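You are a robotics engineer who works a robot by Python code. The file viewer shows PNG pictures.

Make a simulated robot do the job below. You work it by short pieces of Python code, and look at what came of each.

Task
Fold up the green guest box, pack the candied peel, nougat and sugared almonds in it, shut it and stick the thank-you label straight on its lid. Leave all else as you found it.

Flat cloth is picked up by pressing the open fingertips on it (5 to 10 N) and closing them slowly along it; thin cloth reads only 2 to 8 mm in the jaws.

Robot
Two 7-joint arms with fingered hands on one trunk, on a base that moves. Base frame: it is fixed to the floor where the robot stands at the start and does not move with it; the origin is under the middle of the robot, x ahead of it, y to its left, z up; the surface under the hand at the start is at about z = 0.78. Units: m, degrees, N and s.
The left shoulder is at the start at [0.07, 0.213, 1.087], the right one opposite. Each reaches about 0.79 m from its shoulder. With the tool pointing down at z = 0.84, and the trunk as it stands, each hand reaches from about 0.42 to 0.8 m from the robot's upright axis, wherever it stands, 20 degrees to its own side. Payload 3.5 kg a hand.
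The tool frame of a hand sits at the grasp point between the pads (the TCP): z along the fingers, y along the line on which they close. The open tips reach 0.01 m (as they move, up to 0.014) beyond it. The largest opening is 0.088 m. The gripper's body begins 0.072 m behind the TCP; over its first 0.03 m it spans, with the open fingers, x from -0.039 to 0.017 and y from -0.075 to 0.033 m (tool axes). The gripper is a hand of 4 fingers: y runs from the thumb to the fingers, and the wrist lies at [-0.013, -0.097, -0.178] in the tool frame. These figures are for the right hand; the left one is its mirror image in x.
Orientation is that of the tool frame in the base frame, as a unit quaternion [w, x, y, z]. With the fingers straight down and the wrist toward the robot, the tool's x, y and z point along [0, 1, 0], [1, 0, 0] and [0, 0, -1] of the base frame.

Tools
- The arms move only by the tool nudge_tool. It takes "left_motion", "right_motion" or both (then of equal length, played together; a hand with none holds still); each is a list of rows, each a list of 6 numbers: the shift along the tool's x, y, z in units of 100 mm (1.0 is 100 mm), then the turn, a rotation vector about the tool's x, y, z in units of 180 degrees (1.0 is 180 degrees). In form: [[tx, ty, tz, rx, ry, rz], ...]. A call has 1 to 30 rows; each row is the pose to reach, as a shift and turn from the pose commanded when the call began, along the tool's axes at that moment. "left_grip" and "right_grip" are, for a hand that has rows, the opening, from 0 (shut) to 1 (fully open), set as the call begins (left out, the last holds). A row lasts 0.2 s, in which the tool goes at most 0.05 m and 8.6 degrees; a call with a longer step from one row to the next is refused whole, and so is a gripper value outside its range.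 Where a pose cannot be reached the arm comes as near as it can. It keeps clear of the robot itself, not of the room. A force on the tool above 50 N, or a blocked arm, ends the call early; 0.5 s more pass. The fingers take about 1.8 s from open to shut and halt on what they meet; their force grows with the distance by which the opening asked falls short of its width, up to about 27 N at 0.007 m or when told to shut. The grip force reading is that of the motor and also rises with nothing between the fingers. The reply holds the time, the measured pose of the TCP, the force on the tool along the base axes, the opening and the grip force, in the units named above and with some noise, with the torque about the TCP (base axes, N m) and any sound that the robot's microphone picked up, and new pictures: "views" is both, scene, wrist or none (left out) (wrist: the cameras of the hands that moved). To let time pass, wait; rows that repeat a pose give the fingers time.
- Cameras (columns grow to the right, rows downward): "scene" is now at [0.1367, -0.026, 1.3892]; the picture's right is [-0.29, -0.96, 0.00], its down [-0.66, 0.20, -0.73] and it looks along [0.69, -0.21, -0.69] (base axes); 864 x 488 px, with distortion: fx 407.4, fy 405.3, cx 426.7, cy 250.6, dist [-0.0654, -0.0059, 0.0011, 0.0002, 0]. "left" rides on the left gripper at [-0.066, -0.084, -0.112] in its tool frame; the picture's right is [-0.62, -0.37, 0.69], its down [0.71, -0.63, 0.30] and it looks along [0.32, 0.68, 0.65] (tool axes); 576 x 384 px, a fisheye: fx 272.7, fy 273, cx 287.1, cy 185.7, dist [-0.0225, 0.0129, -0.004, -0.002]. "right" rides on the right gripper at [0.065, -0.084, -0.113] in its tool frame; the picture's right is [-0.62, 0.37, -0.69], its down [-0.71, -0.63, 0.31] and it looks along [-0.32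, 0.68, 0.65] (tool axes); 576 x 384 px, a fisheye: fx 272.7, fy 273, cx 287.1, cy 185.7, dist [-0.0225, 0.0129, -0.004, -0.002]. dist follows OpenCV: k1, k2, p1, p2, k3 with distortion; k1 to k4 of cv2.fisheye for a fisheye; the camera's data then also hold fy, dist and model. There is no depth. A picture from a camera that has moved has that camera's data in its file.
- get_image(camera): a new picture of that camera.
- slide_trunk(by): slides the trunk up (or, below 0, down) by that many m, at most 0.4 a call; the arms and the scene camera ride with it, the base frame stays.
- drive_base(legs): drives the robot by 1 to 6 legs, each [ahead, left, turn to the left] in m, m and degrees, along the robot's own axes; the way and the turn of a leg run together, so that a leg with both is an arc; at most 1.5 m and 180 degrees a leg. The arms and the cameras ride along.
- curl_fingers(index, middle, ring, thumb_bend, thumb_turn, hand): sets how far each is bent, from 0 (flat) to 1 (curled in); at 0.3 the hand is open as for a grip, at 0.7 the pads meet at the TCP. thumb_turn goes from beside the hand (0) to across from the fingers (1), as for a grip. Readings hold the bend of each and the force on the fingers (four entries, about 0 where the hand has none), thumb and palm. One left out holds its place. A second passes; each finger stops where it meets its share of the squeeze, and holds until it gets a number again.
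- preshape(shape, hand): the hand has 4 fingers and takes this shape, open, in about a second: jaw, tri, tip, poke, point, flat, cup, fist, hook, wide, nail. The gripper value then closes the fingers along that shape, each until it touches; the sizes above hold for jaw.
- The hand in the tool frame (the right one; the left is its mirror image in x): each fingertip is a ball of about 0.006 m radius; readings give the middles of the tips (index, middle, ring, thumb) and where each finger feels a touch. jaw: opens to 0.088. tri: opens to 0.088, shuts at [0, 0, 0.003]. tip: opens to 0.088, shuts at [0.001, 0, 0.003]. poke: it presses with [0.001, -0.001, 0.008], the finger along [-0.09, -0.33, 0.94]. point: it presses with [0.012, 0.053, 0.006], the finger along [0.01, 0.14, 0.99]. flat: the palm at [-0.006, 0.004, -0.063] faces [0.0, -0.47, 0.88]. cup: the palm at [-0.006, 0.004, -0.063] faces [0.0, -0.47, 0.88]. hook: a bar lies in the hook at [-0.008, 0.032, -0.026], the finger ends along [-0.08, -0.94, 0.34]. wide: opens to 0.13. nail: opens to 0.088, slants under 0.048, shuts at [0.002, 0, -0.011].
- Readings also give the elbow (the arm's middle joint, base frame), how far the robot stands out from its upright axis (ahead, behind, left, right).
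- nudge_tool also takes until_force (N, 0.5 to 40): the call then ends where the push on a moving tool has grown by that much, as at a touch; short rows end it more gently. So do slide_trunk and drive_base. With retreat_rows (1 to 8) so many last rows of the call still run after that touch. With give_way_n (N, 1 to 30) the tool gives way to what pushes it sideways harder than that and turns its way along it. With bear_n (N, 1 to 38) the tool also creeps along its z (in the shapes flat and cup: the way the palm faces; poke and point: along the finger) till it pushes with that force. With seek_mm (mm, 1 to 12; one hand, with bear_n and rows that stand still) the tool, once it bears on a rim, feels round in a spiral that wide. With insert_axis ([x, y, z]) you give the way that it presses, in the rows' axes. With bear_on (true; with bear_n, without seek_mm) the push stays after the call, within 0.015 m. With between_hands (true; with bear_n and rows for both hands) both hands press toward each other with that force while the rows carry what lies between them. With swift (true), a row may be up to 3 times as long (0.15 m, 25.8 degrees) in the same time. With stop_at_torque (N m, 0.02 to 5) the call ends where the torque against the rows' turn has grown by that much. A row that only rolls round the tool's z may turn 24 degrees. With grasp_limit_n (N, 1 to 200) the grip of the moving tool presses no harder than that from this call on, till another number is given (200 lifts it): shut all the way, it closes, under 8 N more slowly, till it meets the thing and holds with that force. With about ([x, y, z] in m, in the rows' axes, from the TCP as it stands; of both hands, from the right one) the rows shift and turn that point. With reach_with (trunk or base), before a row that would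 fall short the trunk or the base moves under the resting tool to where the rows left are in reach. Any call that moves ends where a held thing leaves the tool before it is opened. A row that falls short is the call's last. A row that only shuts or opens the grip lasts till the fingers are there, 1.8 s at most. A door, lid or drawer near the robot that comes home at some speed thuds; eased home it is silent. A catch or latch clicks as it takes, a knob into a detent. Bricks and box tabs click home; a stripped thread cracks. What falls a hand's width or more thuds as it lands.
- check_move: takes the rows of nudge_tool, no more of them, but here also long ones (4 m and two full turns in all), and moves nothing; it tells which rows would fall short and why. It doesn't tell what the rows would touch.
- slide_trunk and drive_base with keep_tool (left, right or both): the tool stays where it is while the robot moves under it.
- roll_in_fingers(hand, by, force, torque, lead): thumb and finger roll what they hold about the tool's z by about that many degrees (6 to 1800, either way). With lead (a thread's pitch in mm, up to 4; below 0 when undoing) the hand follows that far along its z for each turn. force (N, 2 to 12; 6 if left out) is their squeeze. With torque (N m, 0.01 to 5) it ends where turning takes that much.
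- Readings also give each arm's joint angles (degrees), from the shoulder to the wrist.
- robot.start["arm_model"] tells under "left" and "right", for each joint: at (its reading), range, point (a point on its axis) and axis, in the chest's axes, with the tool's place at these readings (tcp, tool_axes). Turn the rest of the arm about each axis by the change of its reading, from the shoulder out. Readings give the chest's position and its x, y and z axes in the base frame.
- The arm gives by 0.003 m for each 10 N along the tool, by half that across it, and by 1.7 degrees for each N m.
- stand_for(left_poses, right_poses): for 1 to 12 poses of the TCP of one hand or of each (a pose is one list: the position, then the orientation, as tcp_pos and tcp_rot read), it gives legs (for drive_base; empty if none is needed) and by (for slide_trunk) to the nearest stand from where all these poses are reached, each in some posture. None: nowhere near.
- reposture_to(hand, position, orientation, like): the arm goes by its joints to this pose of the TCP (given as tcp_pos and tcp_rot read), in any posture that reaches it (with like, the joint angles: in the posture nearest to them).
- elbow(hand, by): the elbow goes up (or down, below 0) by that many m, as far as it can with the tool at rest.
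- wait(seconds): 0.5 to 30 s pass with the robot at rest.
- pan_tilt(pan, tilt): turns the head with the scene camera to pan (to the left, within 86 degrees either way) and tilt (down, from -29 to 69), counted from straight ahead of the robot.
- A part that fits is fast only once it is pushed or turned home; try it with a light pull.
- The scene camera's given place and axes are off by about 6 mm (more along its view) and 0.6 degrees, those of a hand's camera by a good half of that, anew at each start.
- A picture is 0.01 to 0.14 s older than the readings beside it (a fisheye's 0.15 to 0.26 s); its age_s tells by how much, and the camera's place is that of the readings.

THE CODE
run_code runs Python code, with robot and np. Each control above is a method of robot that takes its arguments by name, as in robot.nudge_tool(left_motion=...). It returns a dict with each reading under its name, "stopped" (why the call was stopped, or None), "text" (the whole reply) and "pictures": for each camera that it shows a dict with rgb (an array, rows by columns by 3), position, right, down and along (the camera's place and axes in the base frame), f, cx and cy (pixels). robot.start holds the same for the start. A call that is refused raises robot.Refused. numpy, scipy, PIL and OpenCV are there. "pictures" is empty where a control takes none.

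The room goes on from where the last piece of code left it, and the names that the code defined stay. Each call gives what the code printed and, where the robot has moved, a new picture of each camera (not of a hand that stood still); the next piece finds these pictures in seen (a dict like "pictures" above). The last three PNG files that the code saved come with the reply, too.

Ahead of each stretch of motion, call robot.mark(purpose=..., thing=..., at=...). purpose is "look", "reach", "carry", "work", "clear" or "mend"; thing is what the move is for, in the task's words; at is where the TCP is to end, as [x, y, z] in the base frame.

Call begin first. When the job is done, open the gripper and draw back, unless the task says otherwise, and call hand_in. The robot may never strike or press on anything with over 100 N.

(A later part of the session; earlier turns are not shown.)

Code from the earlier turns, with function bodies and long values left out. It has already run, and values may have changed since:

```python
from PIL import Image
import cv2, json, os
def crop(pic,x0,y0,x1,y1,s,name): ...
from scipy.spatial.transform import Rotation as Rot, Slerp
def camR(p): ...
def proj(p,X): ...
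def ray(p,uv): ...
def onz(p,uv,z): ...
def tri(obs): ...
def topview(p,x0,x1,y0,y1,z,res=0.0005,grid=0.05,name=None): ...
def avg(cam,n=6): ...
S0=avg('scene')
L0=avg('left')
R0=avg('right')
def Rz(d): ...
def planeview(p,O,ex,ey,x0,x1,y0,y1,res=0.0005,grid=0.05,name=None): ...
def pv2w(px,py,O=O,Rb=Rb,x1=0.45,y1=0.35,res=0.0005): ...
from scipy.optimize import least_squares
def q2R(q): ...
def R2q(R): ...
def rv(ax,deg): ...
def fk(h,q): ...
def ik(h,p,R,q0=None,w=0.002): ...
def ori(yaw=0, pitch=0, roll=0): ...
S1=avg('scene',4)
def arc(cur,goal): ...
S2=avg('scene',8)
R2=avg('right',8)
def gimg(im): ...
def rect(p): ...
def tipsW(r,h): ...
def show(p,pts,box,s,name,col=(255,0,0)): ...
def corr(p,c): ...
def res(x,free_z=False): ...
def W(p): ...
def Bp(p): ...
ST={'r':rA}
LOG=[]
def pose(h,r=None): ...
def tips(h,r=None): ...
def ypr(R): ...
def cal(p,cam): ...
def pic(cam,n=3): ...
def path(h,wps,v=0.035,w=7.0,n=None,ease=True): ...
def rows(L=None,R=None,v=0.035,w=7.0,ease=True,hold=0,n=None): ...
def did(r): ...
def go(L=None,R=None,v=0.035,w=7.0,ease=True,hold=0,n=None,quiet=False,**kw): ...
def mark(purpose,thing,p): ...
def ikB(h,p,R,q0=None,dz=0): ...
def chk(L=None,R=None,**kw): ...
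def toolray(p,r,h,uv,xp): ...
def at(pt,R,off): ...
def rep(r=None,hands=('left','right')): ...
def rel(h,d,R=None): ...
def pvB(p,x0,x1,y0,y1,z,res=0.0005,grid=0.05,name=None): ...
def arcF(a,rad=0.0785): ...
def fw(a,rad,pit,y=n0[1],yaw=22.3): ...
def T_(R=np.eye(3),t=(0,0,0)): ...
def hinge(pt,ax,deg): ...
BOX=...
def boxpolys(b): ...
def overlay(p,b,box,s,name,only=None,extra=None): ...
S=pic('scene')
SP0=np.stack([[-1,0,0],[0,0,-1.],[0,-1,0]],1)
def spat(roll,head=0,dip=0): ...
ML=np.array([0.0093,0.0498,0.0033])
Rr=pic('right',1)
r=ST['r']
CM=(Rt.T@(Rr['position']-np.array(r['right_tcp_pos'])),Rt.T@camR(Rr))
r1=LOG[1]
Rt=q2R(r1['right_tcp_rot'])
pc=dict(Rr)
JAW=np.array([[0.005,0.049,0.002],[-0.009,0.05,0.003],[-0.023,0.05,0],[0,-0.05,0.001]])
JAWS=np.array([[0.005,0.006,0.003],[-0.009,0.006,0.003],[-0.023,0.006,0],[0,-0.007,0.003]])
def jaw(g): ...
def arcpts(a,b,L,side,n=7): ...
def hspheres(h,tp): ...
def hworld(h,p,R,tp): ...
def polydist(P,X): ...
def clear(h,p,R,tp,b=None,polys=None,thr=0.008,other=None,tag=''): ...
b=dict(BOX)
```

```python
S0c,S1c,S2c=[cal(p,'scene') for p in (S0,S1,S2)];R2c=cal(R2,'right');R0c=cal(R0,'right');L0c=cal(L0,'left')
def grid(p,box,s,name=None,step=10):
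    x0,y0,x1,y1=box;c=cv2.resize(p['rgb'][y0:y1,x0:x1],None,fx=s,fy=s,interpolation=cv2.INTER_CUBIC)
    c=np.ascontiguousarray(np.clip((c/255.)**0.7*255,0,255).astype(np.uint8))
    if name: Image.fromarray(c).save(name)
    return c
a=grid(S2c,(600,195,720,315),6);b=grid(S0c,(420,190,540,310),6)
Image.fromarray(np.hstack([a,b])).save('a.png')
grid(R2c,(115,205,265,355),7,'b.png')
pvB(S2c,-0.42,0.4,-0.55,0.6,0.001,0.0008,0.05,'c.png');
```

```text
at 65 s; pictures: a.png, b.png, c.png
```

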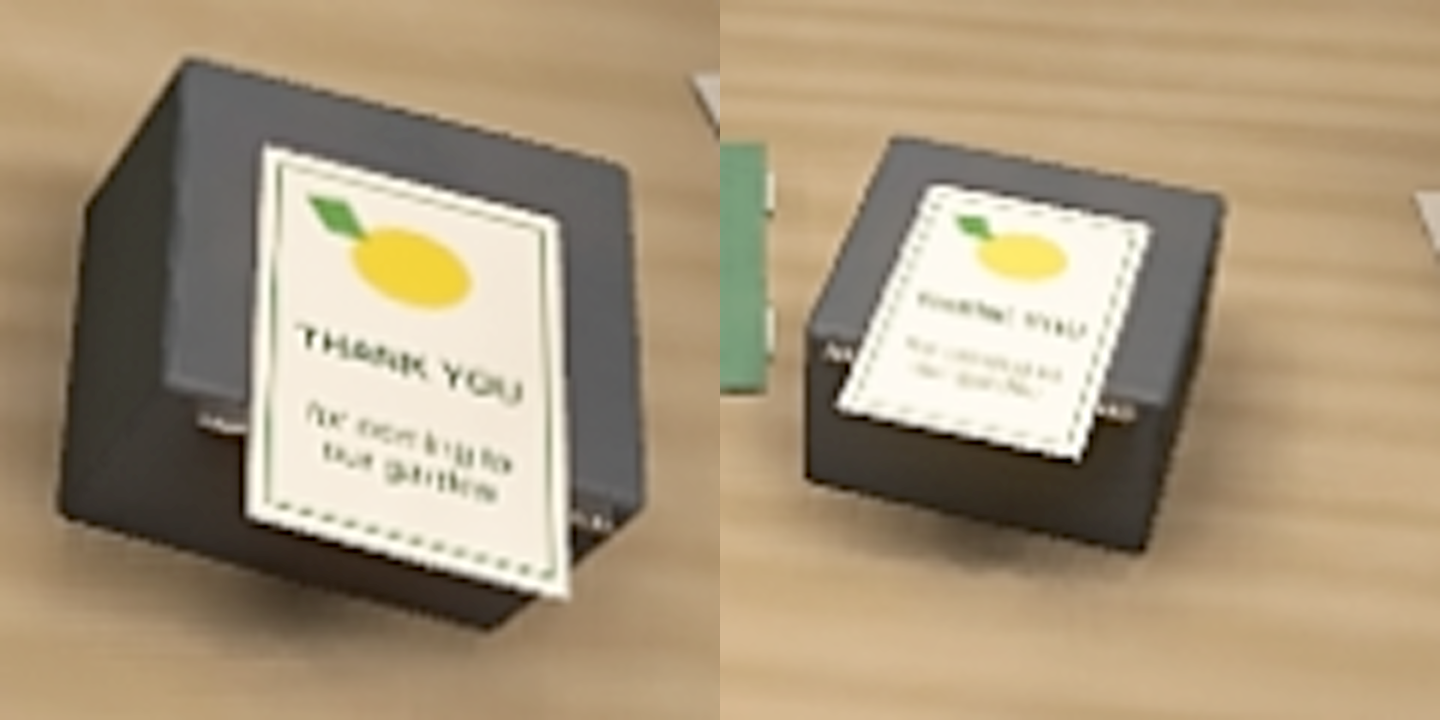

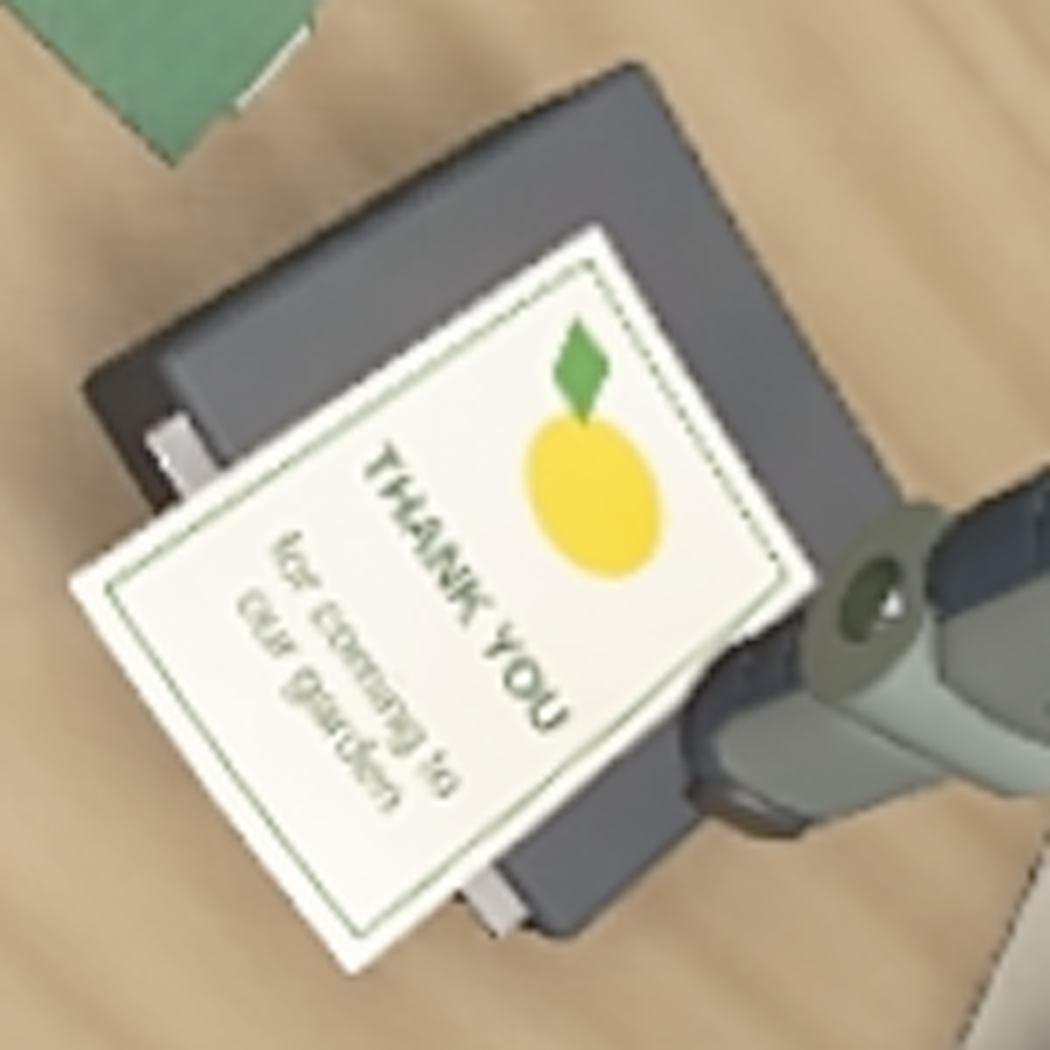

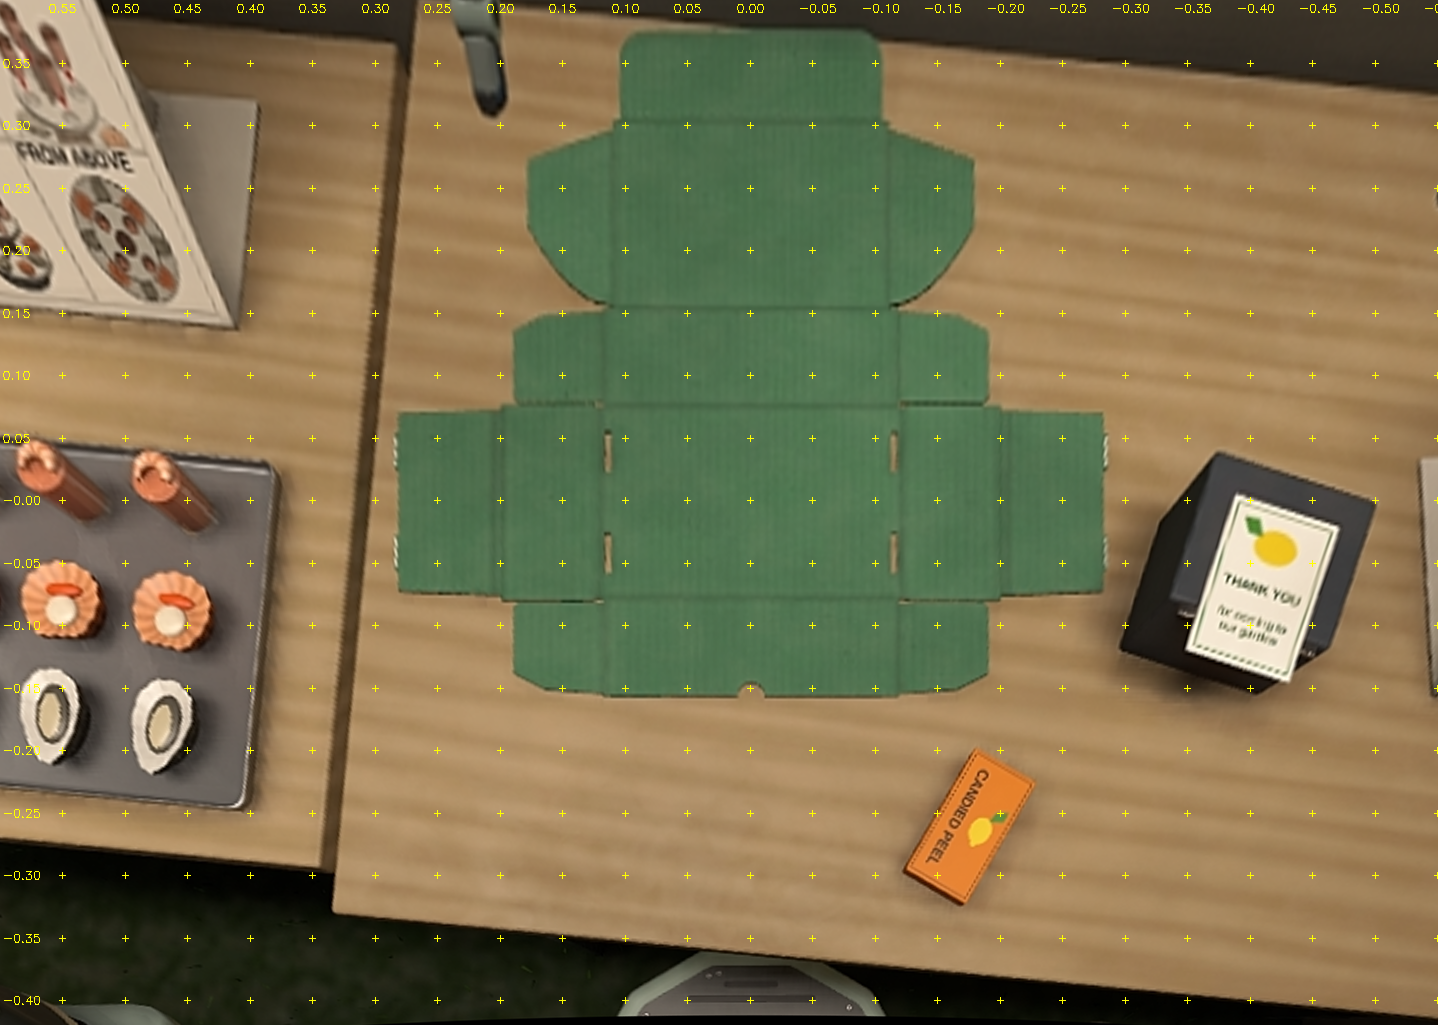

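```python
def u2(x,y): return (x/6+599.5,y/6+194.5)
def u0(x,y): return ((x-720)/6+419.5,y/6+189.5)
def ur(x,y): return (x/7+114.5,y/7+204.5)
LAB=[]
for nm,a,b_,c in [('lab BL',(264,145),(930,185),(597,226)),('lab BR',(558,219),(1153,226),(820,580)),('lab FR',(571,599),(1082,463),(353,975)),('lab FL',(246,514),(835,407),(68,581)),('disp BL',(186,57),(892,136),(637,58)),('disp FL',(164,386),(806,330),(160,355)),('disp FR',(646,505),(1166,402),(568,940)),('foot FL',(57,513),(806,480),(80,388))]:
    X,e=tri([(S2c,u2(*a)),(S0c,u0(*b_)),(R2c,ur(*c))]);print(nm,Bp(X),np.round(e,1));LAB.append(Bp(X))
LAB=np.array(LAB)
DISP=np.array([[-0.121,-0.297],[-0.018,-0.328],[-0.051,-0.436],[-0.154,-0.405]])
def fore(h,p,R,q0):
    q,e,a,pts=ikB(h,p,R,q0);u=np.linspace(0.15,1,8)[:,None];return q,e,np.c_[pts[5]+(pts[3]-pts[5])*u,np.linspace(0.033,0.048,8)]
def sweep_pose(th,b,g=0.75,prev=None,rad0=0.092):
    b=dict(b);b['B']=th;PL=boxpolys(b);tp=jaw(g);M=tp[1]*[-1,1,1];a=np.radians(th)
    er=np.array([np.cos(a),0,np.sin(a)]);en=np.array([-np.sin(a),0,np.cos(a)]);H=np.array([b['x']+0.077,b['y'],0.002])
    def mk(v): return at(H+er*v[0]*.01+[0,v[1]*.01,0]-en*0.0075,spat(*v[2:5]),M)
    x0=np.array([rad0*100,10.2,th*0.75+15,15,-10]) if prev is None else prev
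    def f(v):
        p,R=mk(v);S,N=hworld('left',p,R,tp);N=np.array(N);X=S[:,:3]
        tip=np.array([n.endswith('T') and n[:3]!='thb' for n in N]);fing=np.array([n[:3] in('idx','mid','rng') for n in N])
        d=np.min([polydist(PL[k],X) for k in ('B','lid','wL','eBL','sL','iL','base','F','eFL')],0)-S[:,3]
        side=-(X-H)@en-S[:,3]-0.001
        d=np.where(fing,np.minimum(d,np.where(X[:,1]-b['y']<0.185,side,1)),d)
        need=np.where(tip,-0.0005,np.where(fing,0.002,0.01))
        wr=p+R@np.array([0.013,-0.097,-0.178]);reach=np.linalg.norm(wr-np.array([-0.485,0.213,0.306]))
        return np.r_[np.maximum(0,need-d)*1000,np.maximum(0,0.006-(X[:,2]-S[:,3]))*1000,max(0,reach-0.545)*1000,(v[0]-rad0*100)*3,(v[1]-10.2)*5,(v[2]-(th*0.75+15))*.05,(v[3]-10)*.05,(v[4]+5)*.1]
    s=least_squares(f,x0,diff_step=1e-3);return s.x,mk(s.x),s.cost,b
bt=dict(BOX);bt.update(x=-0.065,y=0.02,yaw=0,F=90)
for g in (0.8,0.55):
  v=None
  for th in (18,30,60,90,110,123):
    v,(p,R),c,b=sweep_pose(th,bt,g,None);q,e,Fa=fore('left',p,R,np.array([90,20,10,50,0,-30,60]))
    print(g,th,v.round(1),round(c,1),q,e,'wrist',(p+R@[0.013,-0.097,-0.178]).round(3));clear('left',p,R,jaw(g),b,thr=0.004,tag='    ')
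```

```text
lab BL [-0.0496 -0.3383  0.0762] [0.1 0.  0.1]
lab BR [-0.0724 -0.4115  0.0755] [0.1 0.4 0.8]
lab FR [-0.1806 -0.3772  0.0732] [0.8 0.3 1. ]
lab FL [-0.1572 -0.3034  0.0749] [0.3 0.2 0.3]
disp BL [-0.0186 -0.3266  0.0736] [0.2 0.1 0.4]
disp FL [-0.1192 -0.2945  0.0721] [0.7 0.2 0.7]
disp FR [-0.1547 -0.4061  0.073 ] [0.4 0.2 0.8]
foot FL [-0.1195 -0.2943  0.0028] [0.3 0.3 0.4]
0.8 18 [13.5 11.4 33.2 20.7 -4.2] 155.0 [ 80.  32.  50.  49. -35. -30.  72.] 0.0 wrist [0.015 0.311 0.102]
     left idxT-wL -4, midT-wL -0, idx-wL 0, midT-lid 1, rng-table 2, idxT-lid 2, rngT-wL 4, rngT-lid 4
0.8 30 [11.8 11.1 44.1  9.9 -8.2] 70.6 [ 78.  33.  52.  47. -40. -40.  60.] 0.0 wrist [0.013 0.326 0.108]
     left idxT-wL -4, idxT-lid -3, midT-wL -0, midT-lid 0, idx-wL 1, rngT-wL 4, rngT-lid 4
0.8 60 [  9.5  10.8  61.3  -4.4 -19.9] 7.2 [ 78.  36.  57.  48. -43. -57.  41.] 0.0 wrist [0.012 0.344 0.124]
     left idxT-lid -1, midT-lid -0, idxT-wL 0, midT-wL 1, rngT-wL 1, rngT-lid 1, rngT-B 2
0.8 90 [  9.2  10.2  82.3  -7.6 -24.1] 2.2 [ 87.  39.  35.  61. -61. -43.  27.] 0.0 wrist [-0.029  0.343  0.127]
     left rngT-B -1, rngT-lid -1, midT-lid -0, rngT-wL 1, idxT-lid 1, midT-wL 4
0.8 110 [ 10.1  11.3 106.8   3.9  -4.4] 60.2 [ 77.  43.  33.  78. -79. -17.  -7.] 0.0 wrist [-0.129  0.323  0.047]
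     left rngT-wL -1, midT-wL -0, idxT-wL 0, midT-lid 0, rngT-lid 0, rng-eBL 0, idxT-lid 1, idx-wL 2, rngT-B 3
0.8 123 [  9.2  10.2 115.   -7.8 -24. ] 2.3 [ 87.  40.  24.  74. -74. -31. -11.] 0.0 wrist [-0.091  0.342  0.085]
     left rngT-B -1, rngT-lid -1, midT-lid -0, rngT-wL 1, idxT-lid 2, midT-wL 4
0.55 18 [12.8 11.4 31.3 15.7  2.3] 131.1 [ 86.  30.  43.  52. -27. -29.  71.] 0.0 wrist [0.022 0.302 0.123]
     left idxT-wL -4, midT-wL -0, rng-table 0, midT-lid 1, idxT-lid 1, idx-wL 1, rngT-wL 3, rngT-lid 3
0.55 30 [11.  11.3 39.3  5.1 -2.9] 37.5 [ 86.  32.  44.  51. -33. -38.  61.] 0.0 wrist [0.02  0.319 0.128]
     left idxT-wL -3, idxT-lid -2, midT-wL 0, midT-lid 0, rngT-wL 2, rngT-lid 3
0.55 60 [  9.3  10.4  56.8  -5.8 -17. ] 2.1 [ 81.  35.  52.  49. -41. -53.  44.] 0.0 wrist [0.017 0.334 0.131]
     left midT-lid -0, rngT-lid 0, rngT-B 0, idxT-lid 0, rngT-wL 1, midT-wL 2, idxT-wL 3
0.55 90 [  9.2  10.3  83.3  -6.7 -19.2] 1.4 [ 90.  38.  31.  66. -61. -35.  23.] 0.0 wrist [-0.038  0.334  0.122]
     left rngT-B -1, rngT-lid -1, midT-lid -0, rngT-wL 1, idxT-lid 1, midT-wL 4
0.55 110 [  9.2  10.3 103.1  -6.7 -19.2] 1.5 [ 89.  40.  26.  73. -69. -28.   0.] 0.0 wrist [-0.076  0.334  0.098]
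     left rngT-B -1, rngT-lid -1, midT-lid -0, rngT-wL 1, idxT-lid 1, midT-wL 4
0.55 123 [  9.2  10.3 116.   -6.7 -19.2] 1.5 [ 85.  40.  26.  74. -75. -27. -13.] 0.0 wrist [-0.096  0.334  0.076]
     left rngT-B -1, rngT-lid -1, midT-lid -0, rngT-wL 1, idxT-lid 1, midT-wL 4
at 65 s; pictures: none, as the robot has not moved
```

```python
def lifted(b,al,ro,z0,sag=4):
    bb=dict(b);bb.update(x=0,y=0,yaw=0,B=sag,lid=sag/2,sL=-2,sR=-2)
    R=rv([1,0,0],ro)@rv([0,1,0],al);t=np.array([b['x'],b['y'],z0])
    return {k:P@R.T+t for k,P in boxpolys(bb).items()},R,t
bt.update(x=-0.072,y=0.02)
PLf,Rl,tl_=lifted(bt,13,3,0.067)
print({k:(P[:,2].min().round(3),P[:,2].max().round(3)) for k,P in PLf.items()})
PIN=np.array([-0.0775,-0.03,0.057]);Rp=ori(0,0,22)
pin0=np.array([BOX['x'],BOX['y'],0])+PIN;pin1=Rl@PIN+tl_;print(pin0,pin1)
chk(R=[([-0.072,-0.06,0.105],ori(8,5,15)),(pin0+[0,-0.015,0.04],Rp),(pin0,Rp),(pin1,Rl@Rp),(np.array([bt['x'],bt['y'],0.0])+PIN,Rp)],v=0.02,w=6)
g=0.6;M=jaw(g)[1]*[-1,1,1]
for y in (0.22,0.17,0.125):
  for o in [(22,14,-8)]:
    p,R=at([0.105-(y-0.125)*0.0,y,0.024],spat(*o),M);q,e,Fa=fore('left',p,R,np.array([90,20,10,50,0,-30,60]))
    print(y,o,q,e,'wrist',(p+R@[0.013,-0.097,-0.178]).round(3),'fore-flap',(polydist(PLf['iL'],Fa[:,:3])-Fa[:,3]).min().round(3));clear('left',p,R,jaw(g),polys=PLf,thr=0.012,tag='   ',other=('right',pin1,Rl@Rp,JAWS))
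clear('right',pin0,Rp,JAW,BOX,other=('left',*pose('left'),JAW))
```

```text
{'base': (np.float64(0.045), np.float64(0.093)), 'F': (np.float64(0.08), np.float64(0.169)), 'B': (np.float64(0.033), np.float64(0.058)), 'lid': (np.float64(0.015), np.float64(0.045)), 'tuck': (np.float64(0.008), np.float64(0.027)), 'eFL': (np.float64(0.096), np.float64(0.167)), 'eBL': (np.float64(0.046), np.float64(0.061)), 'sL': (np.float64(0.058), np.float64(0.094)), 'iL': (np.float64(0.06), np.float64(0.094)), 'wL': (np.float64(0.028), np.float64(0.045)), 'eFR': (np.float64(0.08), np.float64(0.155)), 'eBR': (np.float64(0.032), np.float64(0.045)), 'sR': (np.float64(0.038), np.float64(0.08)), 'iR': (np.float64(0.033), np.float64(0.072)), 'wR': (np.float64(0.016), np.float64(0.033))}
[-0.0765 -0.032   0.057 ] [-0.1347 -0.0138  0.1383]
every row is in reach
0.22 (22, 14, -8) [ 72.  35.  69.  32. -15. -63.  61.] 0.0 wrist [0.019 0.41  0.1  ] fore-flap 0.07
    left rng-table -12, mid-table -7, palm-table -3, rngT-table -1, midT-table 4, idx-table 5
0.17 (22, 14, -8) [ 76.  35.  60.  42. -24. -52.  69.] 0.0 wrist [0.019 0.36  0.1  ] fore-flap 0.045
    left rng-table -12, mid-table -7, palm-table -3, rngT-table -1, midT-table 4, idx-table 5, idxT-wL 6
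0.125 (22, 14, -8) [ 79.  32.  53.  48. -27. -43.  73.] 0.0 wrist [0.019 0.315 0.1  ] fore-flap 0.023
    left rng-table -12, mid-table -7, palm-eBL -6, palm-table -3, rngT-table -1, thb-eBL 2, idxT-lid 3, idxT-wL 4, midT-table 4
 right idxT-other idx 28
at 67 s; pictures: scene
```

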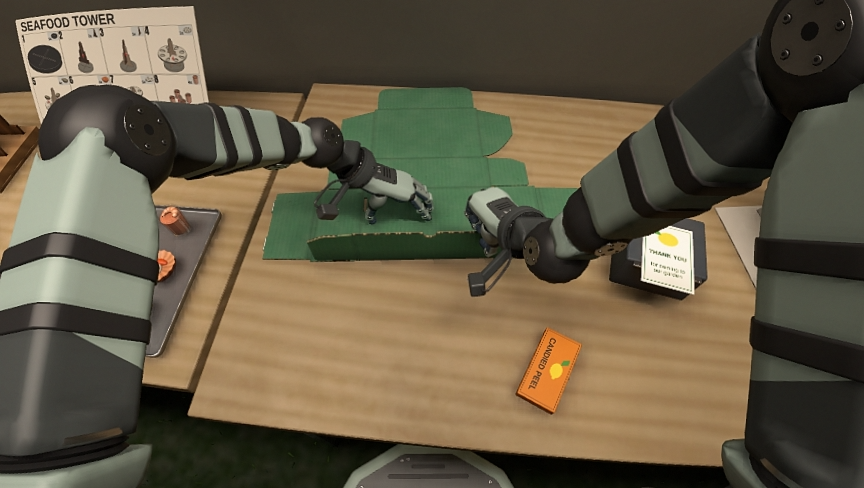

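```python
SH=np.array([-0.485,0.213,0.306])
def lifted2(b,al,ro,sag=4):
    P,R,t=lifted(b,al,ro,0,sag);z0=-min(p[:,2].min() for p in P.values());return lifted(b,al,ro,z0,sag)
def ins_opt(al,ro,g,rad=0.105):
    PL,Rl,tl=lifted2(bt,al,ro);tp=jaw(g);M=tp[1]*[-1,1,1]
    def mk(v): return at(np.array(v[:3])*.01,spat(*v[3:6]),M)
    def f(v):
        out=[]
        for dy in (0,0.04,0.08):
            p,R=mk(v);p=p+[0,dy,0];S,N=hworld('left',p,R,tp);X=S[:,:3];fing=np.array([n[:3] in('idx','mid','rng') for n in N])
            d=np.min([polydist(PL[k],X) for k in ('B','lid','wL','eBL','sL','iL')],0)-S[:,3]
            P=PL['lid'];n=np.cross(P[1]-P[0],P[-1]-P[0]);n/=np.linalg.norm(n);n*=np.sign(n[2])
            d=np.where(fing&(X[:,1]<0.185+bt['y']),np.minimum(d,-(X-P[0])@n-S[:,3]-0.001),d)
            out+= [np.maximum(0,0.007-d)*1000,np.maximum(0,0.007-(X[:,2]-S[:,3]))*1000]
            wr=p+R@np.array([0.013,-0.097,-0.178]);out.append([max(0,np.linalg.norm(wr-SH)-0.55)*1000])
        return np.concatenate(out+[[(v[0]-(bt['x']+0.077+rad)*100)*3,(v[1]-12.8)*5,(v[3]-20)*.05,(v[4]-10)*.05,(v[5]+10)*.05]])
    s=least_squares(f,[11,12.8,2.5,15,12,-10],diff_step=1e-3);p,R=mk(s.x);q,e,Fa=fore('left',p,R,np.array([90,20,10,50,0,-30,60]))
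    print(al,ro,g,'z0',tl[2].round(3),s.x.round(1),round(s.cost,1),q,'fore-flap',(polydist(PL['iL'],Fa[:,:3])-Fa[:,3]).min().round(3));clear('left',p,R,tp,polys=PL,thr=0.008,tag='   ')
    return s.x
for al,ro in ((15,4),(18,4),(14,7),(20,3)):
    for g in (1,0.8): ins_opt(al,ro,g)
```

```text
15 4 1 z0 0.074 [ 9.8 15.2  2.8 21.  15.8 -4.1] 97.5 [ 90.  38.  43.  62. -27. -36.  75.] fore-flap 0.049
    left palm-eBL 4, idxT-wL 5, rng-table 5, flange-iL 6, rngT-table 8
15 4 0.8 z0 0.074 [ 9.2 15.3  3.1 10.5 20.6 -6.1] 112.2 [ 90.  39.  45.  63. -22. -37.  83.] fore-flap 0.05
    left palm-eBL 3, rng-table 5, idxT-wL 5, flange-iL 6, mid-table 7
18 4 1 z0 0.093 [11.1 14.4  2.9 36.   7.3 -0.3] 43.9 [ 90.  35.  38.  60. -32. -33.  63.] fore-flap 0.028
    left palm-eBL 5, rng-table 5, flange-iL 6, j7-iL 6, idxT-wL 6, rngT-table 7, idx-wL 7, thb-eBL 8
18 4 0.8 z0 0.093 [10.4 14.5  3.1 38.3  3.1  1.5] 47.1 [ 92.  34.  35.  60. -31. -32.  60.] fore-flap 0.032
    left idxT-wL 5, rng-table 5, palm-eBL 5, flange-iL 6, thb-eBL 7, idx-wL 8
14 7 1 z0 0.072 [11.3 14.5  2.8 39.5  5.1  0.6] 48.6 [ 91.  34.  37.  59. -33. -31.  60.] fore-flap 0.032
    left palm-eBL 5, rng-table 5, idxT-wL 6, flange-iL 6, rngT-table 6, j7-iL 6, idx-wL 7
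14 7 0.8 z0 0.072 [10.6 14.5  3.  42.3  0.1  2.4] 51.4 [ 93.  33.  33.  60. -32. -31.  56.] fore-flap 0.036
    left idxT-wL 4, rng-table 5, palm-eBL 5, thb-eBL 7, flange-iL 7, rngT-table 7, idx-wL 7
20 3 1 z0 0.104 [10.9 14.3  2.9 35.6  6.3 -0.2] 36.0 [ 91.  35.  38.  60. -31. -33.  63.] fore-flap 0.026
    left palm-eBL 5, rng-table 6, thb-eBL 6, j7-iL 6, flange-iL 6, idx-wL 8, rngT-table 8
20 3 0.8 z0 0.104 [10.3 14.4  3.3 36.8  3.9  1.3] 40.5 [ 92.  34.  36.  61. -30. -33.  61.] fore-flap 0.029
    left palm-eBL 5, thb-eBL 5, idxT-wL 6, rng-table 7, flange-iL 7, j7-iL 8
at 67 s; pictures: none, as the robot has not moved
```

```python
mark("reach","front wall of the green guest box",pin0)
r=go(R=[([-0.072,-0.068,0.092],ori(14,10,8)),(pin0+[0,-0.012,0.034],Rp)],v=0.02,w=6)
did(robot.preshape(shape='jaw',hand='right'))
r=go(R=[(pin0,Rp)],v=0.012,right_grip=0.35)
r=go(R=[(pin0,Rp)],n=1,right_grip=0.0)
print(tips('right'),r['right_gripper_force'])
```

```text
t 69.6 stopped: None
right p [-0.0746 -0.044   0.0911] ypr [-0.1 -0.1 22.2] F [-0.3  0.2  0.2] w 0.0099 ff [0.1, 0.0, 0.1, 0.0, 0.0, 0.1] q [139.   4.  21. 124.   4.  23.  16.]
  > left_still pressing with: 12
  > left_touch: [-, [0.0065, 0.0531, 0.0102], -, [-0.0034, -0.0518, 0.006]]
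t 73.2 stopped: None
right p [-0.0765 -0.0334  0.0562] ypr [ 0.1  0.1 22.1] F [ 1.2 -0.2  0.4] w 0.0329 ff [0.0, 0.0, 0.0, 0.1, 0.0, 0.0] q [133.   1.  21. 122.   4.  28.  16.]
  > left_still pressing with: 12
  > left_touch: [-, [0.0069, 0.0525, 0.0094], -, [-0.0032, -0.0512, 0.0073]]
t 74.1 stopped: None
right p [-0.0771 -0.0325  0.0586] ypr [ 0.1  0.2 22. ] F [ 0.5 -0.4  0.5] w 0.0249 ff [0.0, 0.0, 0.0, 0.0, 0.1, 0.0] q [133.   0.  22. 122.   5.  28.  17.]
  > left_still pressing with: 12
  > left_touch: [-, [0.0068, 0.0527, 0.0095], -, [-0.0043, -0.0503, 0.0067]]
[[-0.0596 -0.027   0.0579]
 [-0.0608 -0.04    0.0528]
 [-0.0617 -0.0534  0.0496]
 [-0.0952 -0.0321  0.0573]] 0.0
at 74 s; pictures: scene, right
```

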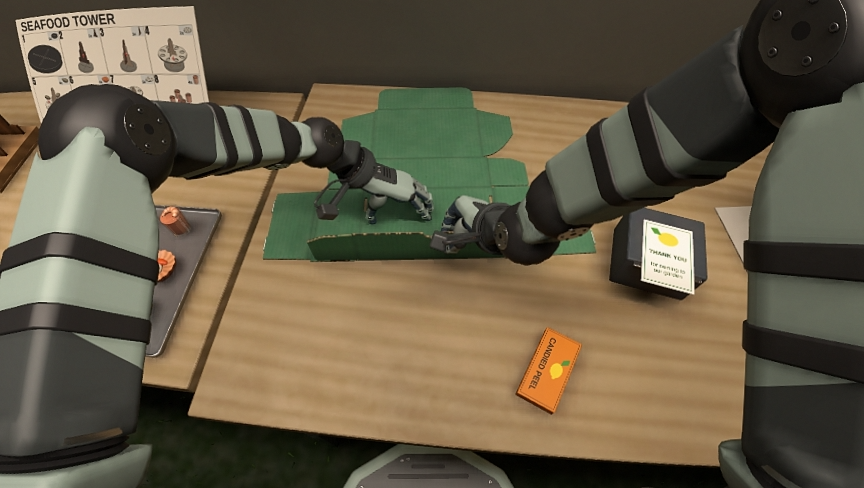

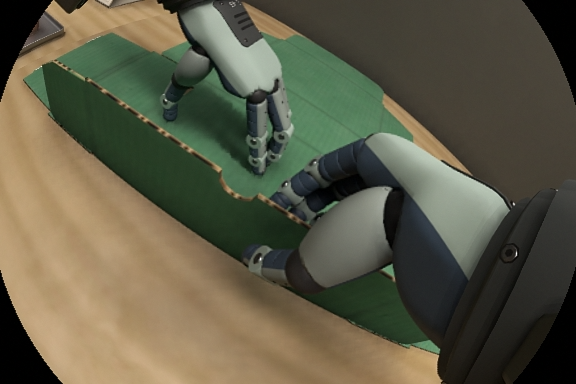

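```python
def grip(h,g,**kw):
    r=did(robot.nudge_tool(**{h+'_motion':[[0,0,0,0,0,0]],h+'_grip':g},**kw));rep(r,[h]);return r
r=grip('right',0.0);print(tips('right'),r['right_gripper_force'])
pR,RR_=pose('right');B0=T_(Rz(BOX['yaw']),(BOX['x'],BOX['y'],0));GR=np.linalg.inv(B0)@T_(RR_,pR)  # hand in blank frame
def Rhand(R,t): M=T_(R,t)@GR;return M[:3,3],M[:3,:3]
PLf,Rl,tl_=lifted2(bt,15,6.5);print(tl_,Rhand(Rl,tl_)[0])
M1=JAW[1]*[-1,1,1]
Lfin=at([0.11,0.235,0.030],spat(38,5,0),M1)
pL,RL_=pose('left');sl=Slerp([0,1],Rot.from_matrix([RL_,Lfin[1]]))
Lw=[(pL+[0,0,0.03],RL_),([0.01,0.11,0.13],sl(0.15).as_matrix()),([0.06,0.22,0.16],sl(0.55).as_matrix()),(Lfin[0]+[0,0.01,0.06],sl(0.92).as_matrix()),Lfin]
print(path('left',Lw,0.035,7.5))
q=path('left',Lw,0.035,7.5,27)
def row2pose(h,row):
    p0,R0=pose(h);return p0+R0@np.array(row[:3])*0.1,R0@Rot.from_rotvec(np.array(row[3:])*np.pi).as_matrix()
Rrows=[];pR,RR_=pose('right')
for k in range(27):
    u=np.clip((k-5)/20,0,1);u=u*u*(3-2*u);ux=np.clip((k-6)/15,0,1);ux=ux*ux*(3-2*ux)
    bb=dict(bt);bb.update(x=BOX['x']+(bt['x']-BOX['x'])*ux,y=BOX['y']+(bt['y']-BOX['y'])*ux)
    PL,R_,t_=lifted2(bb,15*u,6.5*u,4*u);t_=t_+[0,0,0.002*(1-u)];R_=R_@Rz(BOX['yaw']*(1-u))
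    p,R=Rhand(R_,t_)
    Rrows.append(list(map(float,np.r_[RR_.T@(p-pR)/0.1,Rot.from_matrix(RR_.T@R).as_rotvec()/np.pi])))
    if k%2==0: clear('left',*row2pose('left',q[k]),JAW,polys=PL,thr=0.015,other=('right',p,R,JAWS),tag=str(k))
print(Rrows[0],Rrows[8])
c=robot.check_move(left_motion=q,right_motion=Rrows);print(c['text'])
```

```text
t 76.6 stopped: None
right p [-0.0769 -0.0324  0.0581] ypr [ 0.3  0.2 21.9] F [ 0.9 -0.2 -0.1] w 0.0001 ff [10.9, 9.0, 4.4, 0.1, 23.3, 0.0] q [133.   0.  22. 122.   5.  28.  17.]
  > left_mean force: [0.51, 0.37, 12.49]
  > left_still pressing with: 12
  > left_touch: [-, [0.0075, 0.0524, 0.0092], -, [-0.0034, -0.0505, 0.0072]]
  > right_mean force: [0.95, -0.06, 0.3]
  > right_touch: [[0.0054, -0.001, 0.0022], [-0.0094, -0.0008, 0.004], [-0.0226, -0.0001, -0.0005], [0.0006, -0.0041, 0.002]]
[[-0.0747 -0.0265  0.0582]
 [-0.0741 -0.0396  0.0522]
 [-0.0741 -0.0543  0.049 ]
 [-0.0838 -0.0312  0.0557]] 26.6
[-0.072   0.02    0.0779] [-0.1327 -0.0177  0.1505]
25
0 left thbT-base -2, midT-base -1, idxT-base -0, rngT-base 2, thbT-table 3, midT-table 4, idxT-table 5, rngT-table 8, thbT-sL 12
2 left 
4 left 
6 left 
8 left 
10 left 
12 left 
14 left 
16 left 
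18 left 
20 left 
22 left 
24 left 
26 left rng-table 7, rngT-table 8
[0.02105539825781394, 0.0002185704967607049, -0.052469759673562606, -2.7608981609926357e-19, 0.0, 7.247357672605668e-19] [0.042860646107146176, -0.026014106578373893, -0.08671125640064184, 0.004579222481880065, 0.0022154940225886433, 0.002155299388702084]
every row is in reach
left fingertips at the last pose, as now bent (base frame): [[1.08, 0.228, 0.815], [1.069, 0.229, 0.806], [1.059, 0.234, 0.797], [1.021, 0.246, 0.889]]
right fingertips at the last pose, as now bent (base frame): [[0.769, 0.063, 0.931], [0.765, 0.051, 0.923], [0.76, 0.038, 0.92], [0.759, 0.061, 0.931]]
at 77 s; pictures: scene, right
```

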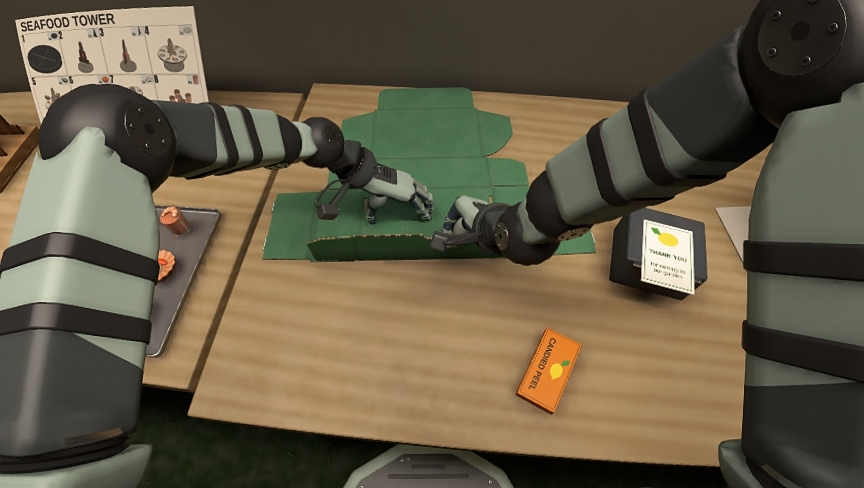

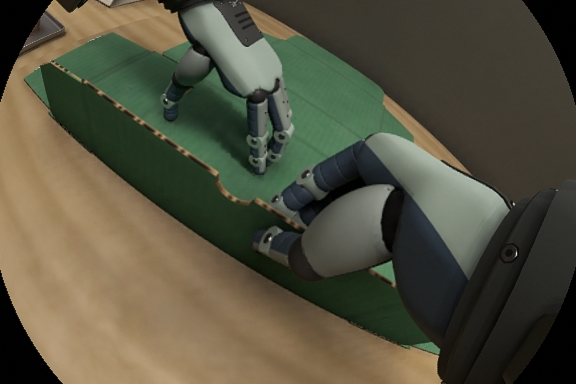

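```python
z00=lifted2(bt,0,0,0)[2][2]
Rrows=[]
for k in range(27):
    u=np.clip((k-4)/21,0,1);u=u*u*(3-2*u);ux=np.clip((k-6)/16,0,1);ux=ux*ux*(3-2*ux)
    bb=dict(bt);bb.update(x=BOX['x']+(bt['x']-BOX['x'])*ux,y=BOX['y']+(bt['y']-BOX['y'])*ux)
    PL,R_,t_=lifted2(bb,15*u,6.5*u,4*u);t_=t_-[0,0,z00*(1-u)];R_=R_@Rz(BOX['yaw']*(1-u))
    p,R=Rhand(R_,t_)
    Rrows.append(list(map(float,np.r_[RR_.T@(p-pR)/0.1,Rot.from_matrix(RR_.T@R).as_rotvec()/np.pi])))
Lw[-1]=(Lfin[0]+[0,0,0.008],Lfin[1]);q=path('left',Lw,0.035,7.5,27)
print(np.round(Rrows[0],4))
mark("work","lift the green guest box to get under its lid",Lw[-1][0])
r=did(robot.nudge_tool(left_motion=q,right_motion=Rrows));rep(r);print(tips('left'))
S=pic('scene')
def overlayP(p,PL,box,s,name,extra=None):
    x0,y0,x1,y1=box;c=grid(p,box,s)
    for n,P in PL.items():
        Q=np.concatenate([np.linspace(P[i],P[(i+1)%len(P)],8) for i in range(len(P))])
        u=(proj(p,W(Q))-[x0,y0]+.5)*s
        cv2.polylines(c,[np.clip(u,-5000,5000).round().astype(np.int32)],False,(255,60,60),1,cv2.LINE_AA)
    if name: Image.fromarray(c).save(name)
    return c
overlayP(S,PLf,(200,75,620,340),3.3,'a.png');overlayP(pic('left'),PLf,(0,0,576,384),2.3,'b.png');
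```

```text
[-0.  0.  0. -0.  0.  0.]
t 84.4 stopped: None
left p [0.0871 0.2377 0.0792] ypr [  0.1 -52.4 -94.4] F [-0.3  0.5 -0.4] w 0.0879 ff [0.1, 0.1, 0.0, 0.0, 0.1, 0.0] q [ 78.  46.  81.  51.  18. -51.  19.]
right p [-0.1315 -0.0161  0.1504] ypr [  0.7 -15.   28.4] F [-0.2 -0.2 -0.7] w 0.0001 ff [13.6, 9.2, 0.9, 0.1, 23.3, 0.0] q [151.   9.  27. 128.   4.   1.  26.]
  > right_touch: [[0.0041, 0.0002, 0.0022], [-0.0091, -0.0017, 0.0034], [-0.0221, -0.0037, -0.0016], [0.0, -0.0035, 0.0016]]
[[0.1209 0.2369 0.0436]
 [0.11   0.2344 0.0337]
 [0.0989 0.2358 0.0253]
 [0.0568 0.2359 0.1187]]
at 84 s; pictures: scene, right, left, a.png, b.png
```

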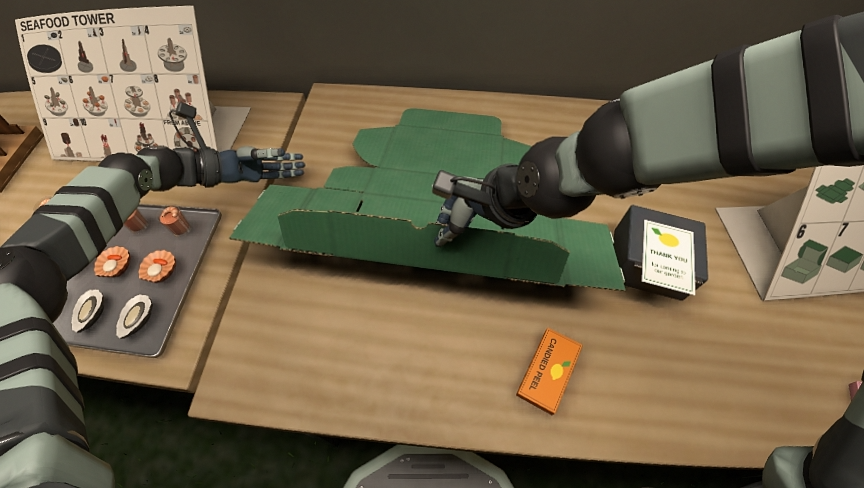

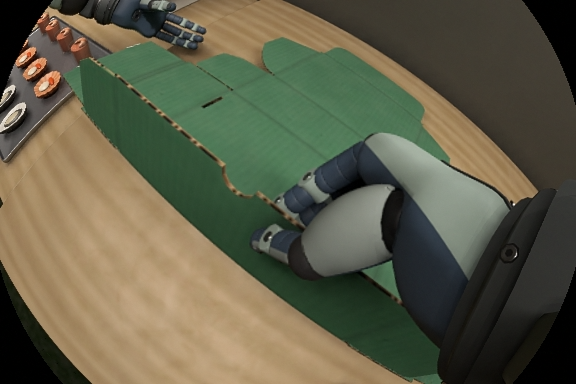

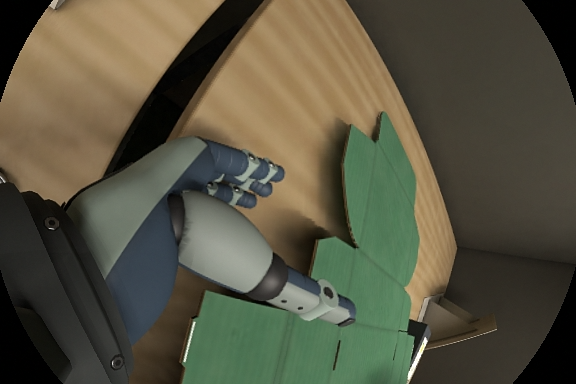

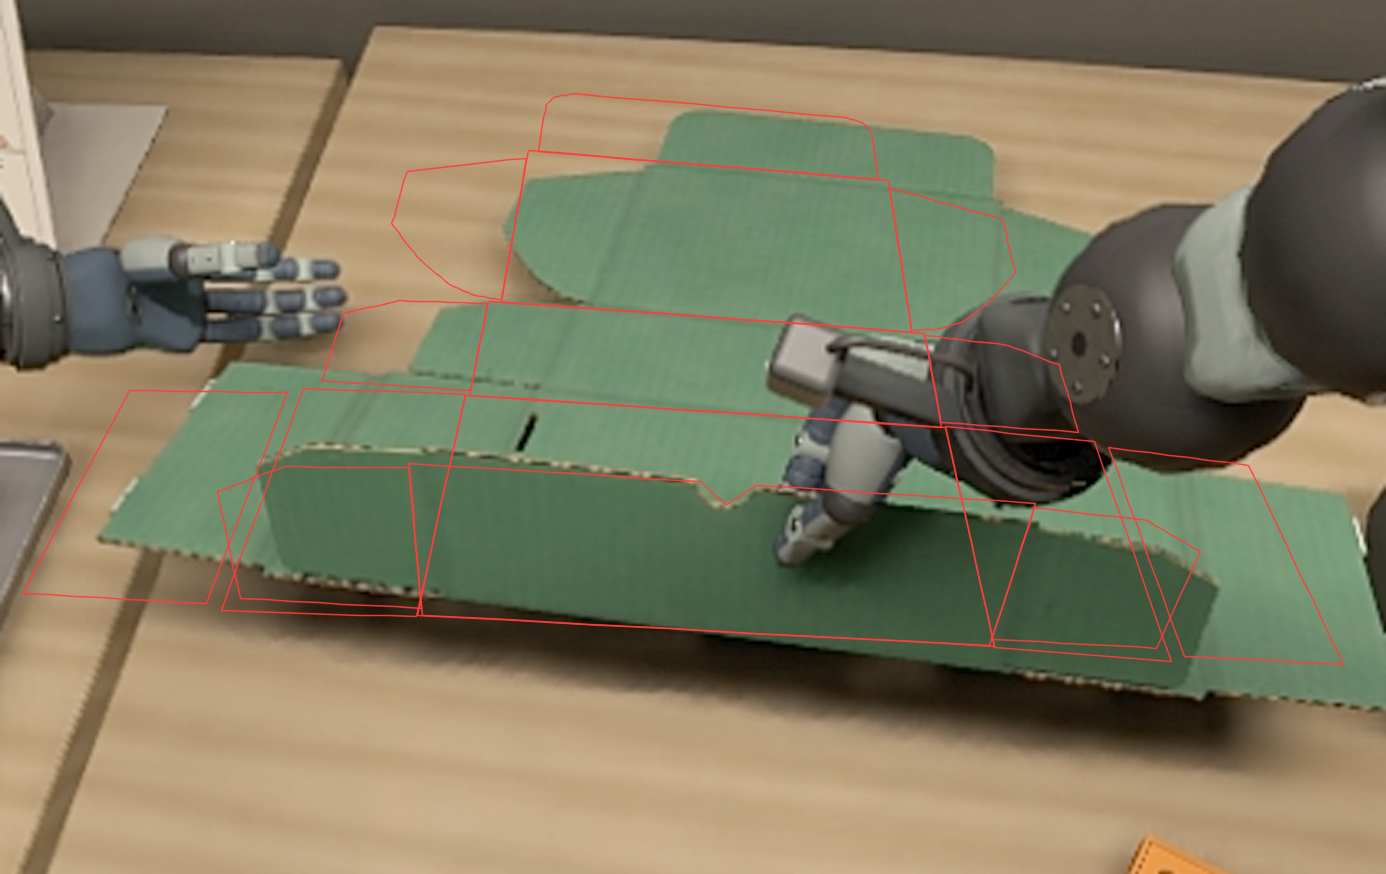

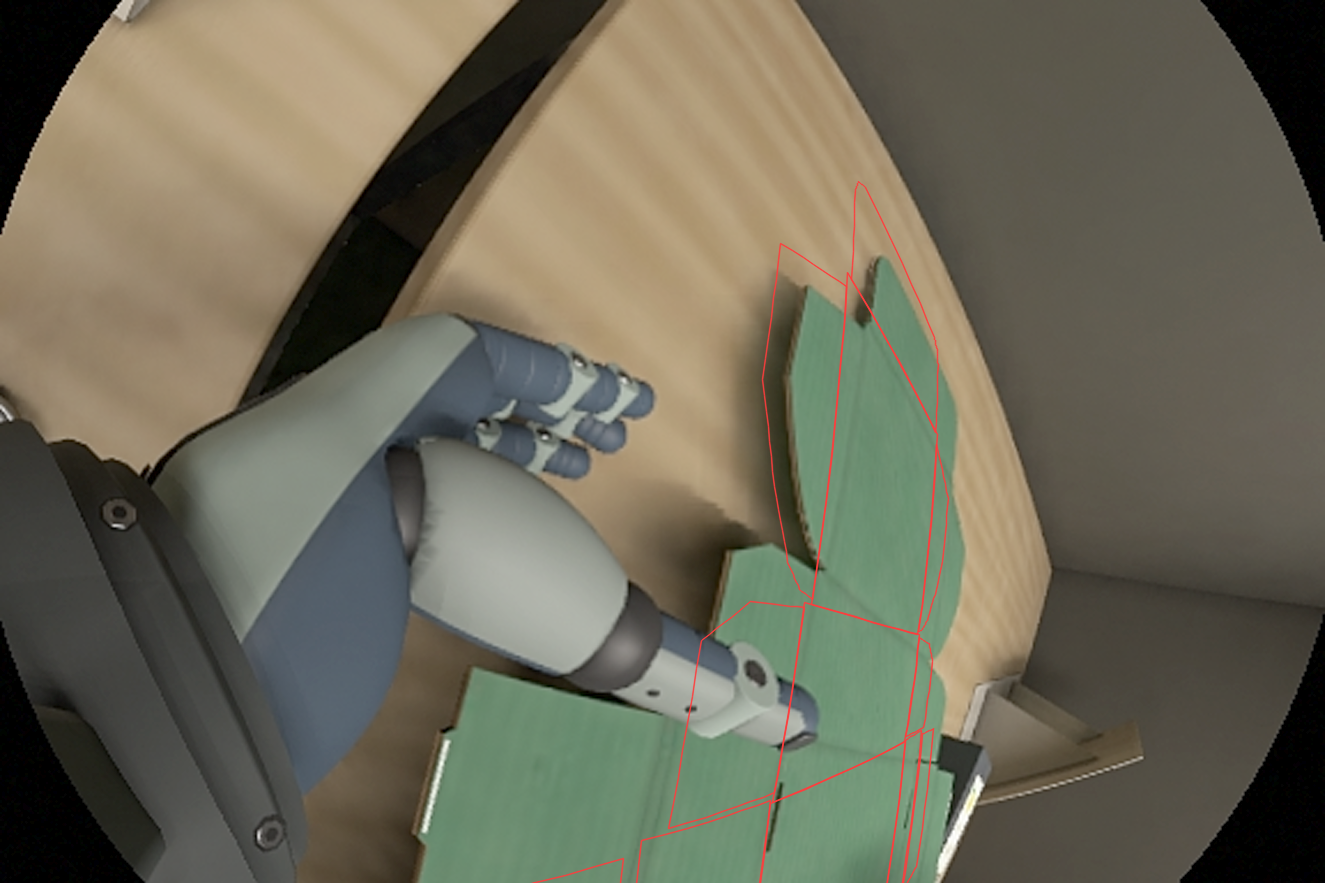

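```python
Ll=pic('left')
def boxT(b):
    M0=T_(Rz(b['yaw'])@rv([1,0,0],b.get('ro',0) or 1e-9)@rv([0,1,0],b.get('al',0) or 1e-9),(b['x'],b['y'],0.002+b.get('z',0)));T={'base':M0}
    T['F']=M0@hinge((-.077,0,0),(0,1,0),b['F']);T['B']=M0@hinge((.077,0,0),(0,-1,0),b['B'])
    T['lid']=T['B']@hinge((.156,0,0),(0,-1,0),b['lid']);T['tuck']=T['lid']@hinge((.306,0,0),(0,-1,0),b['tuck'])
    for s,n in ((1,'L'),(-1,'R')):
        for m in 'FB': T['e'+m+n]=T[m]@hinge((0,s*.118,0),(s,0,0),b['e'+m+n])
        T['s'+n]=M0@hinge((0,s*.12,0),(s,0,0),b['s'+n])
        T['i'+n]=T['s'+n]@hinge((0,s*.199,0),(s,0,0),b['b'+n])@hinge((0,s*.206,0),(s,0,0),b['i'+n])
        T['w'+n]=T['lid']@hinge((0,s*.111,0),(s,0,0),b['w'+n])
    return T
_b0={k:0 for k in BOX};FLAT={k:P[:,:2].copy() for k,P in boxpolys(_b0).items()}
def bpt(T,pan,xy): return (T[pan]@np.array([xy[0],xy[1],0,1.]))[:3]
def boxpolys(b):
    T=boxT(b);return {k:(np.c_[P,np.zeros(len(P)),np.ones(len(P))]@T[k].T)[:,:3] for k,P in FLAT.items()}
def fitbox(b,keys,ob,prior=None):
    def mk(v): bb=dict(b);bb.update({k:(x*0.001 if k in('x','y','z') else x) for k,x in zip(keys,v)});return bb
    v0=np.array([b.get(k,0)*(1000 if k in('x','y','z') else 1) for k in keys],float)
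    def f(v):
        T=boxT(mk(v));return np.concatenate([proj(p,W(bpt(T,pan,xy)))[0]-uv for p,pan,xy,uv in ob]+[(v-v0)*0.02])
    s=least_squares(f,v0,loss='soft_l1');bb=mk(s.x);print({k:round(float(bb[k]),4) for k in keys},'res',np.round(np.linalg.norm(s.fun[:2*len(ob)].reshape(-1,2),axis=1),1));return bb
def U(box,s): return lambda x,y:np.array([x/s+box[0]-.5,y/s+box[1]-.5])
u=U((200,75),3.3);ul=U((0,0),2.3)
ob=[(S,'iL',(.0715,.282),u(231,363)),(S,'iL',(-.0715,.282),u(97,539)),(S,'wL',(.274,.179),u(527,180)),(S,'wL',(.22,.179),u(502,232)),(S,'eBL',(.137,.1905),u(441,310)),(S,'iR',(.0715,-.282),u(1344,494)),(S,'iR',(-.0715,-.282),(624,291)),(S,'lid',(.306,.105),u(660,163)),(S,'lid',(.306,-.105),u(993,202)),(S,'F',(-.1455,0),u(725,506)),(S,'eFL',(-.137,.1905),u(258,460)),(S,'eFR',(-.137,-.1905),u(1218,582)),(S,'eFR',(-.081,-.1905),u(1186,686)),
(Ll,'iL',(.0715,.282),ul(471,669)),(Ll,'wL',(.274,.179),ul(805,287)),(Ll,'eBL',(.137,.1905),ul(729,551)),(Ll,'eBL',(.151,.164),ul(770,544)),(Ll,'wL',(.158,.111),ul(822,569))]
b1=dict(bt);b1.update(z=0.075,al=15,ro=6,B=3,lid=1)
b1=fitbox(b1,['x','y','z','yaw','al','ro','F','B','lid','sL','sR'],ob)
PL=boxpolys(b1);print(PL['iR'].round(3),PL['wL'].round(3),PL['tuck'].round(3),PL['F'].round(3))
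overlayP(S,PL,(200,75,720,340),2.7,'a.png');
```

```text
{'x': -0.0705, 'y': 0.003, 'z': 0.0727, 'yaw': -8.8561, 'al': 15.3184, 'ro': 0.0878, 'F': 92.126, 'B': 0.7713, 'lid': 5.1198, 'sL': -0.3842, 'sR': 0.0061} res [0.8 0.6 0.8 0.4 0.9 0.7 0.6 1.7 0.3 1.3 0.4 0.4 1.3 0.6 1.5 0.9 0.4 0.3]
[[-0.173 -0.19   0.094]
 [-0.182 -0.265  0.093]
 [-0.046 -0.286  0.055]
 [-0.032 -0.212  0.055]] [[0.098 0.089 0.034]
 [0.102 0.103 0.034]
 [0.112 0.116 0.033]
 [0.136 0.133 0.029]
 [0.168 0.147 0.024]
 [0.221 0.139 0.015]
 [0.234 0.068 0.011]] [[ 0.209 -0.147  0.01 ]
 [ 0.263 -0.155  0.001]
 [ 0.275 -0.152 -0.001]
 [ 0.281 -0.142 -0.002]
 [ 0.309  0.034 -0.002]
 [ 0.305  0.046 -0.001]
 [ 0.295  0.052  0.001]
 [ 0.241  0.061  0.01 ]] [[-0.162 -0.102  0.095]
 [-0.139 -0.106  0.17 ]
 [-0.122  0.     0.17 ]
 [-0.124  0.011  0.16 ]
 [-0.119  0.021  0.17 ]
 [-0.102  0.127  0.171]
 [-0.126  0.131  0.095]]
at 84 s; pictures: a.png
```

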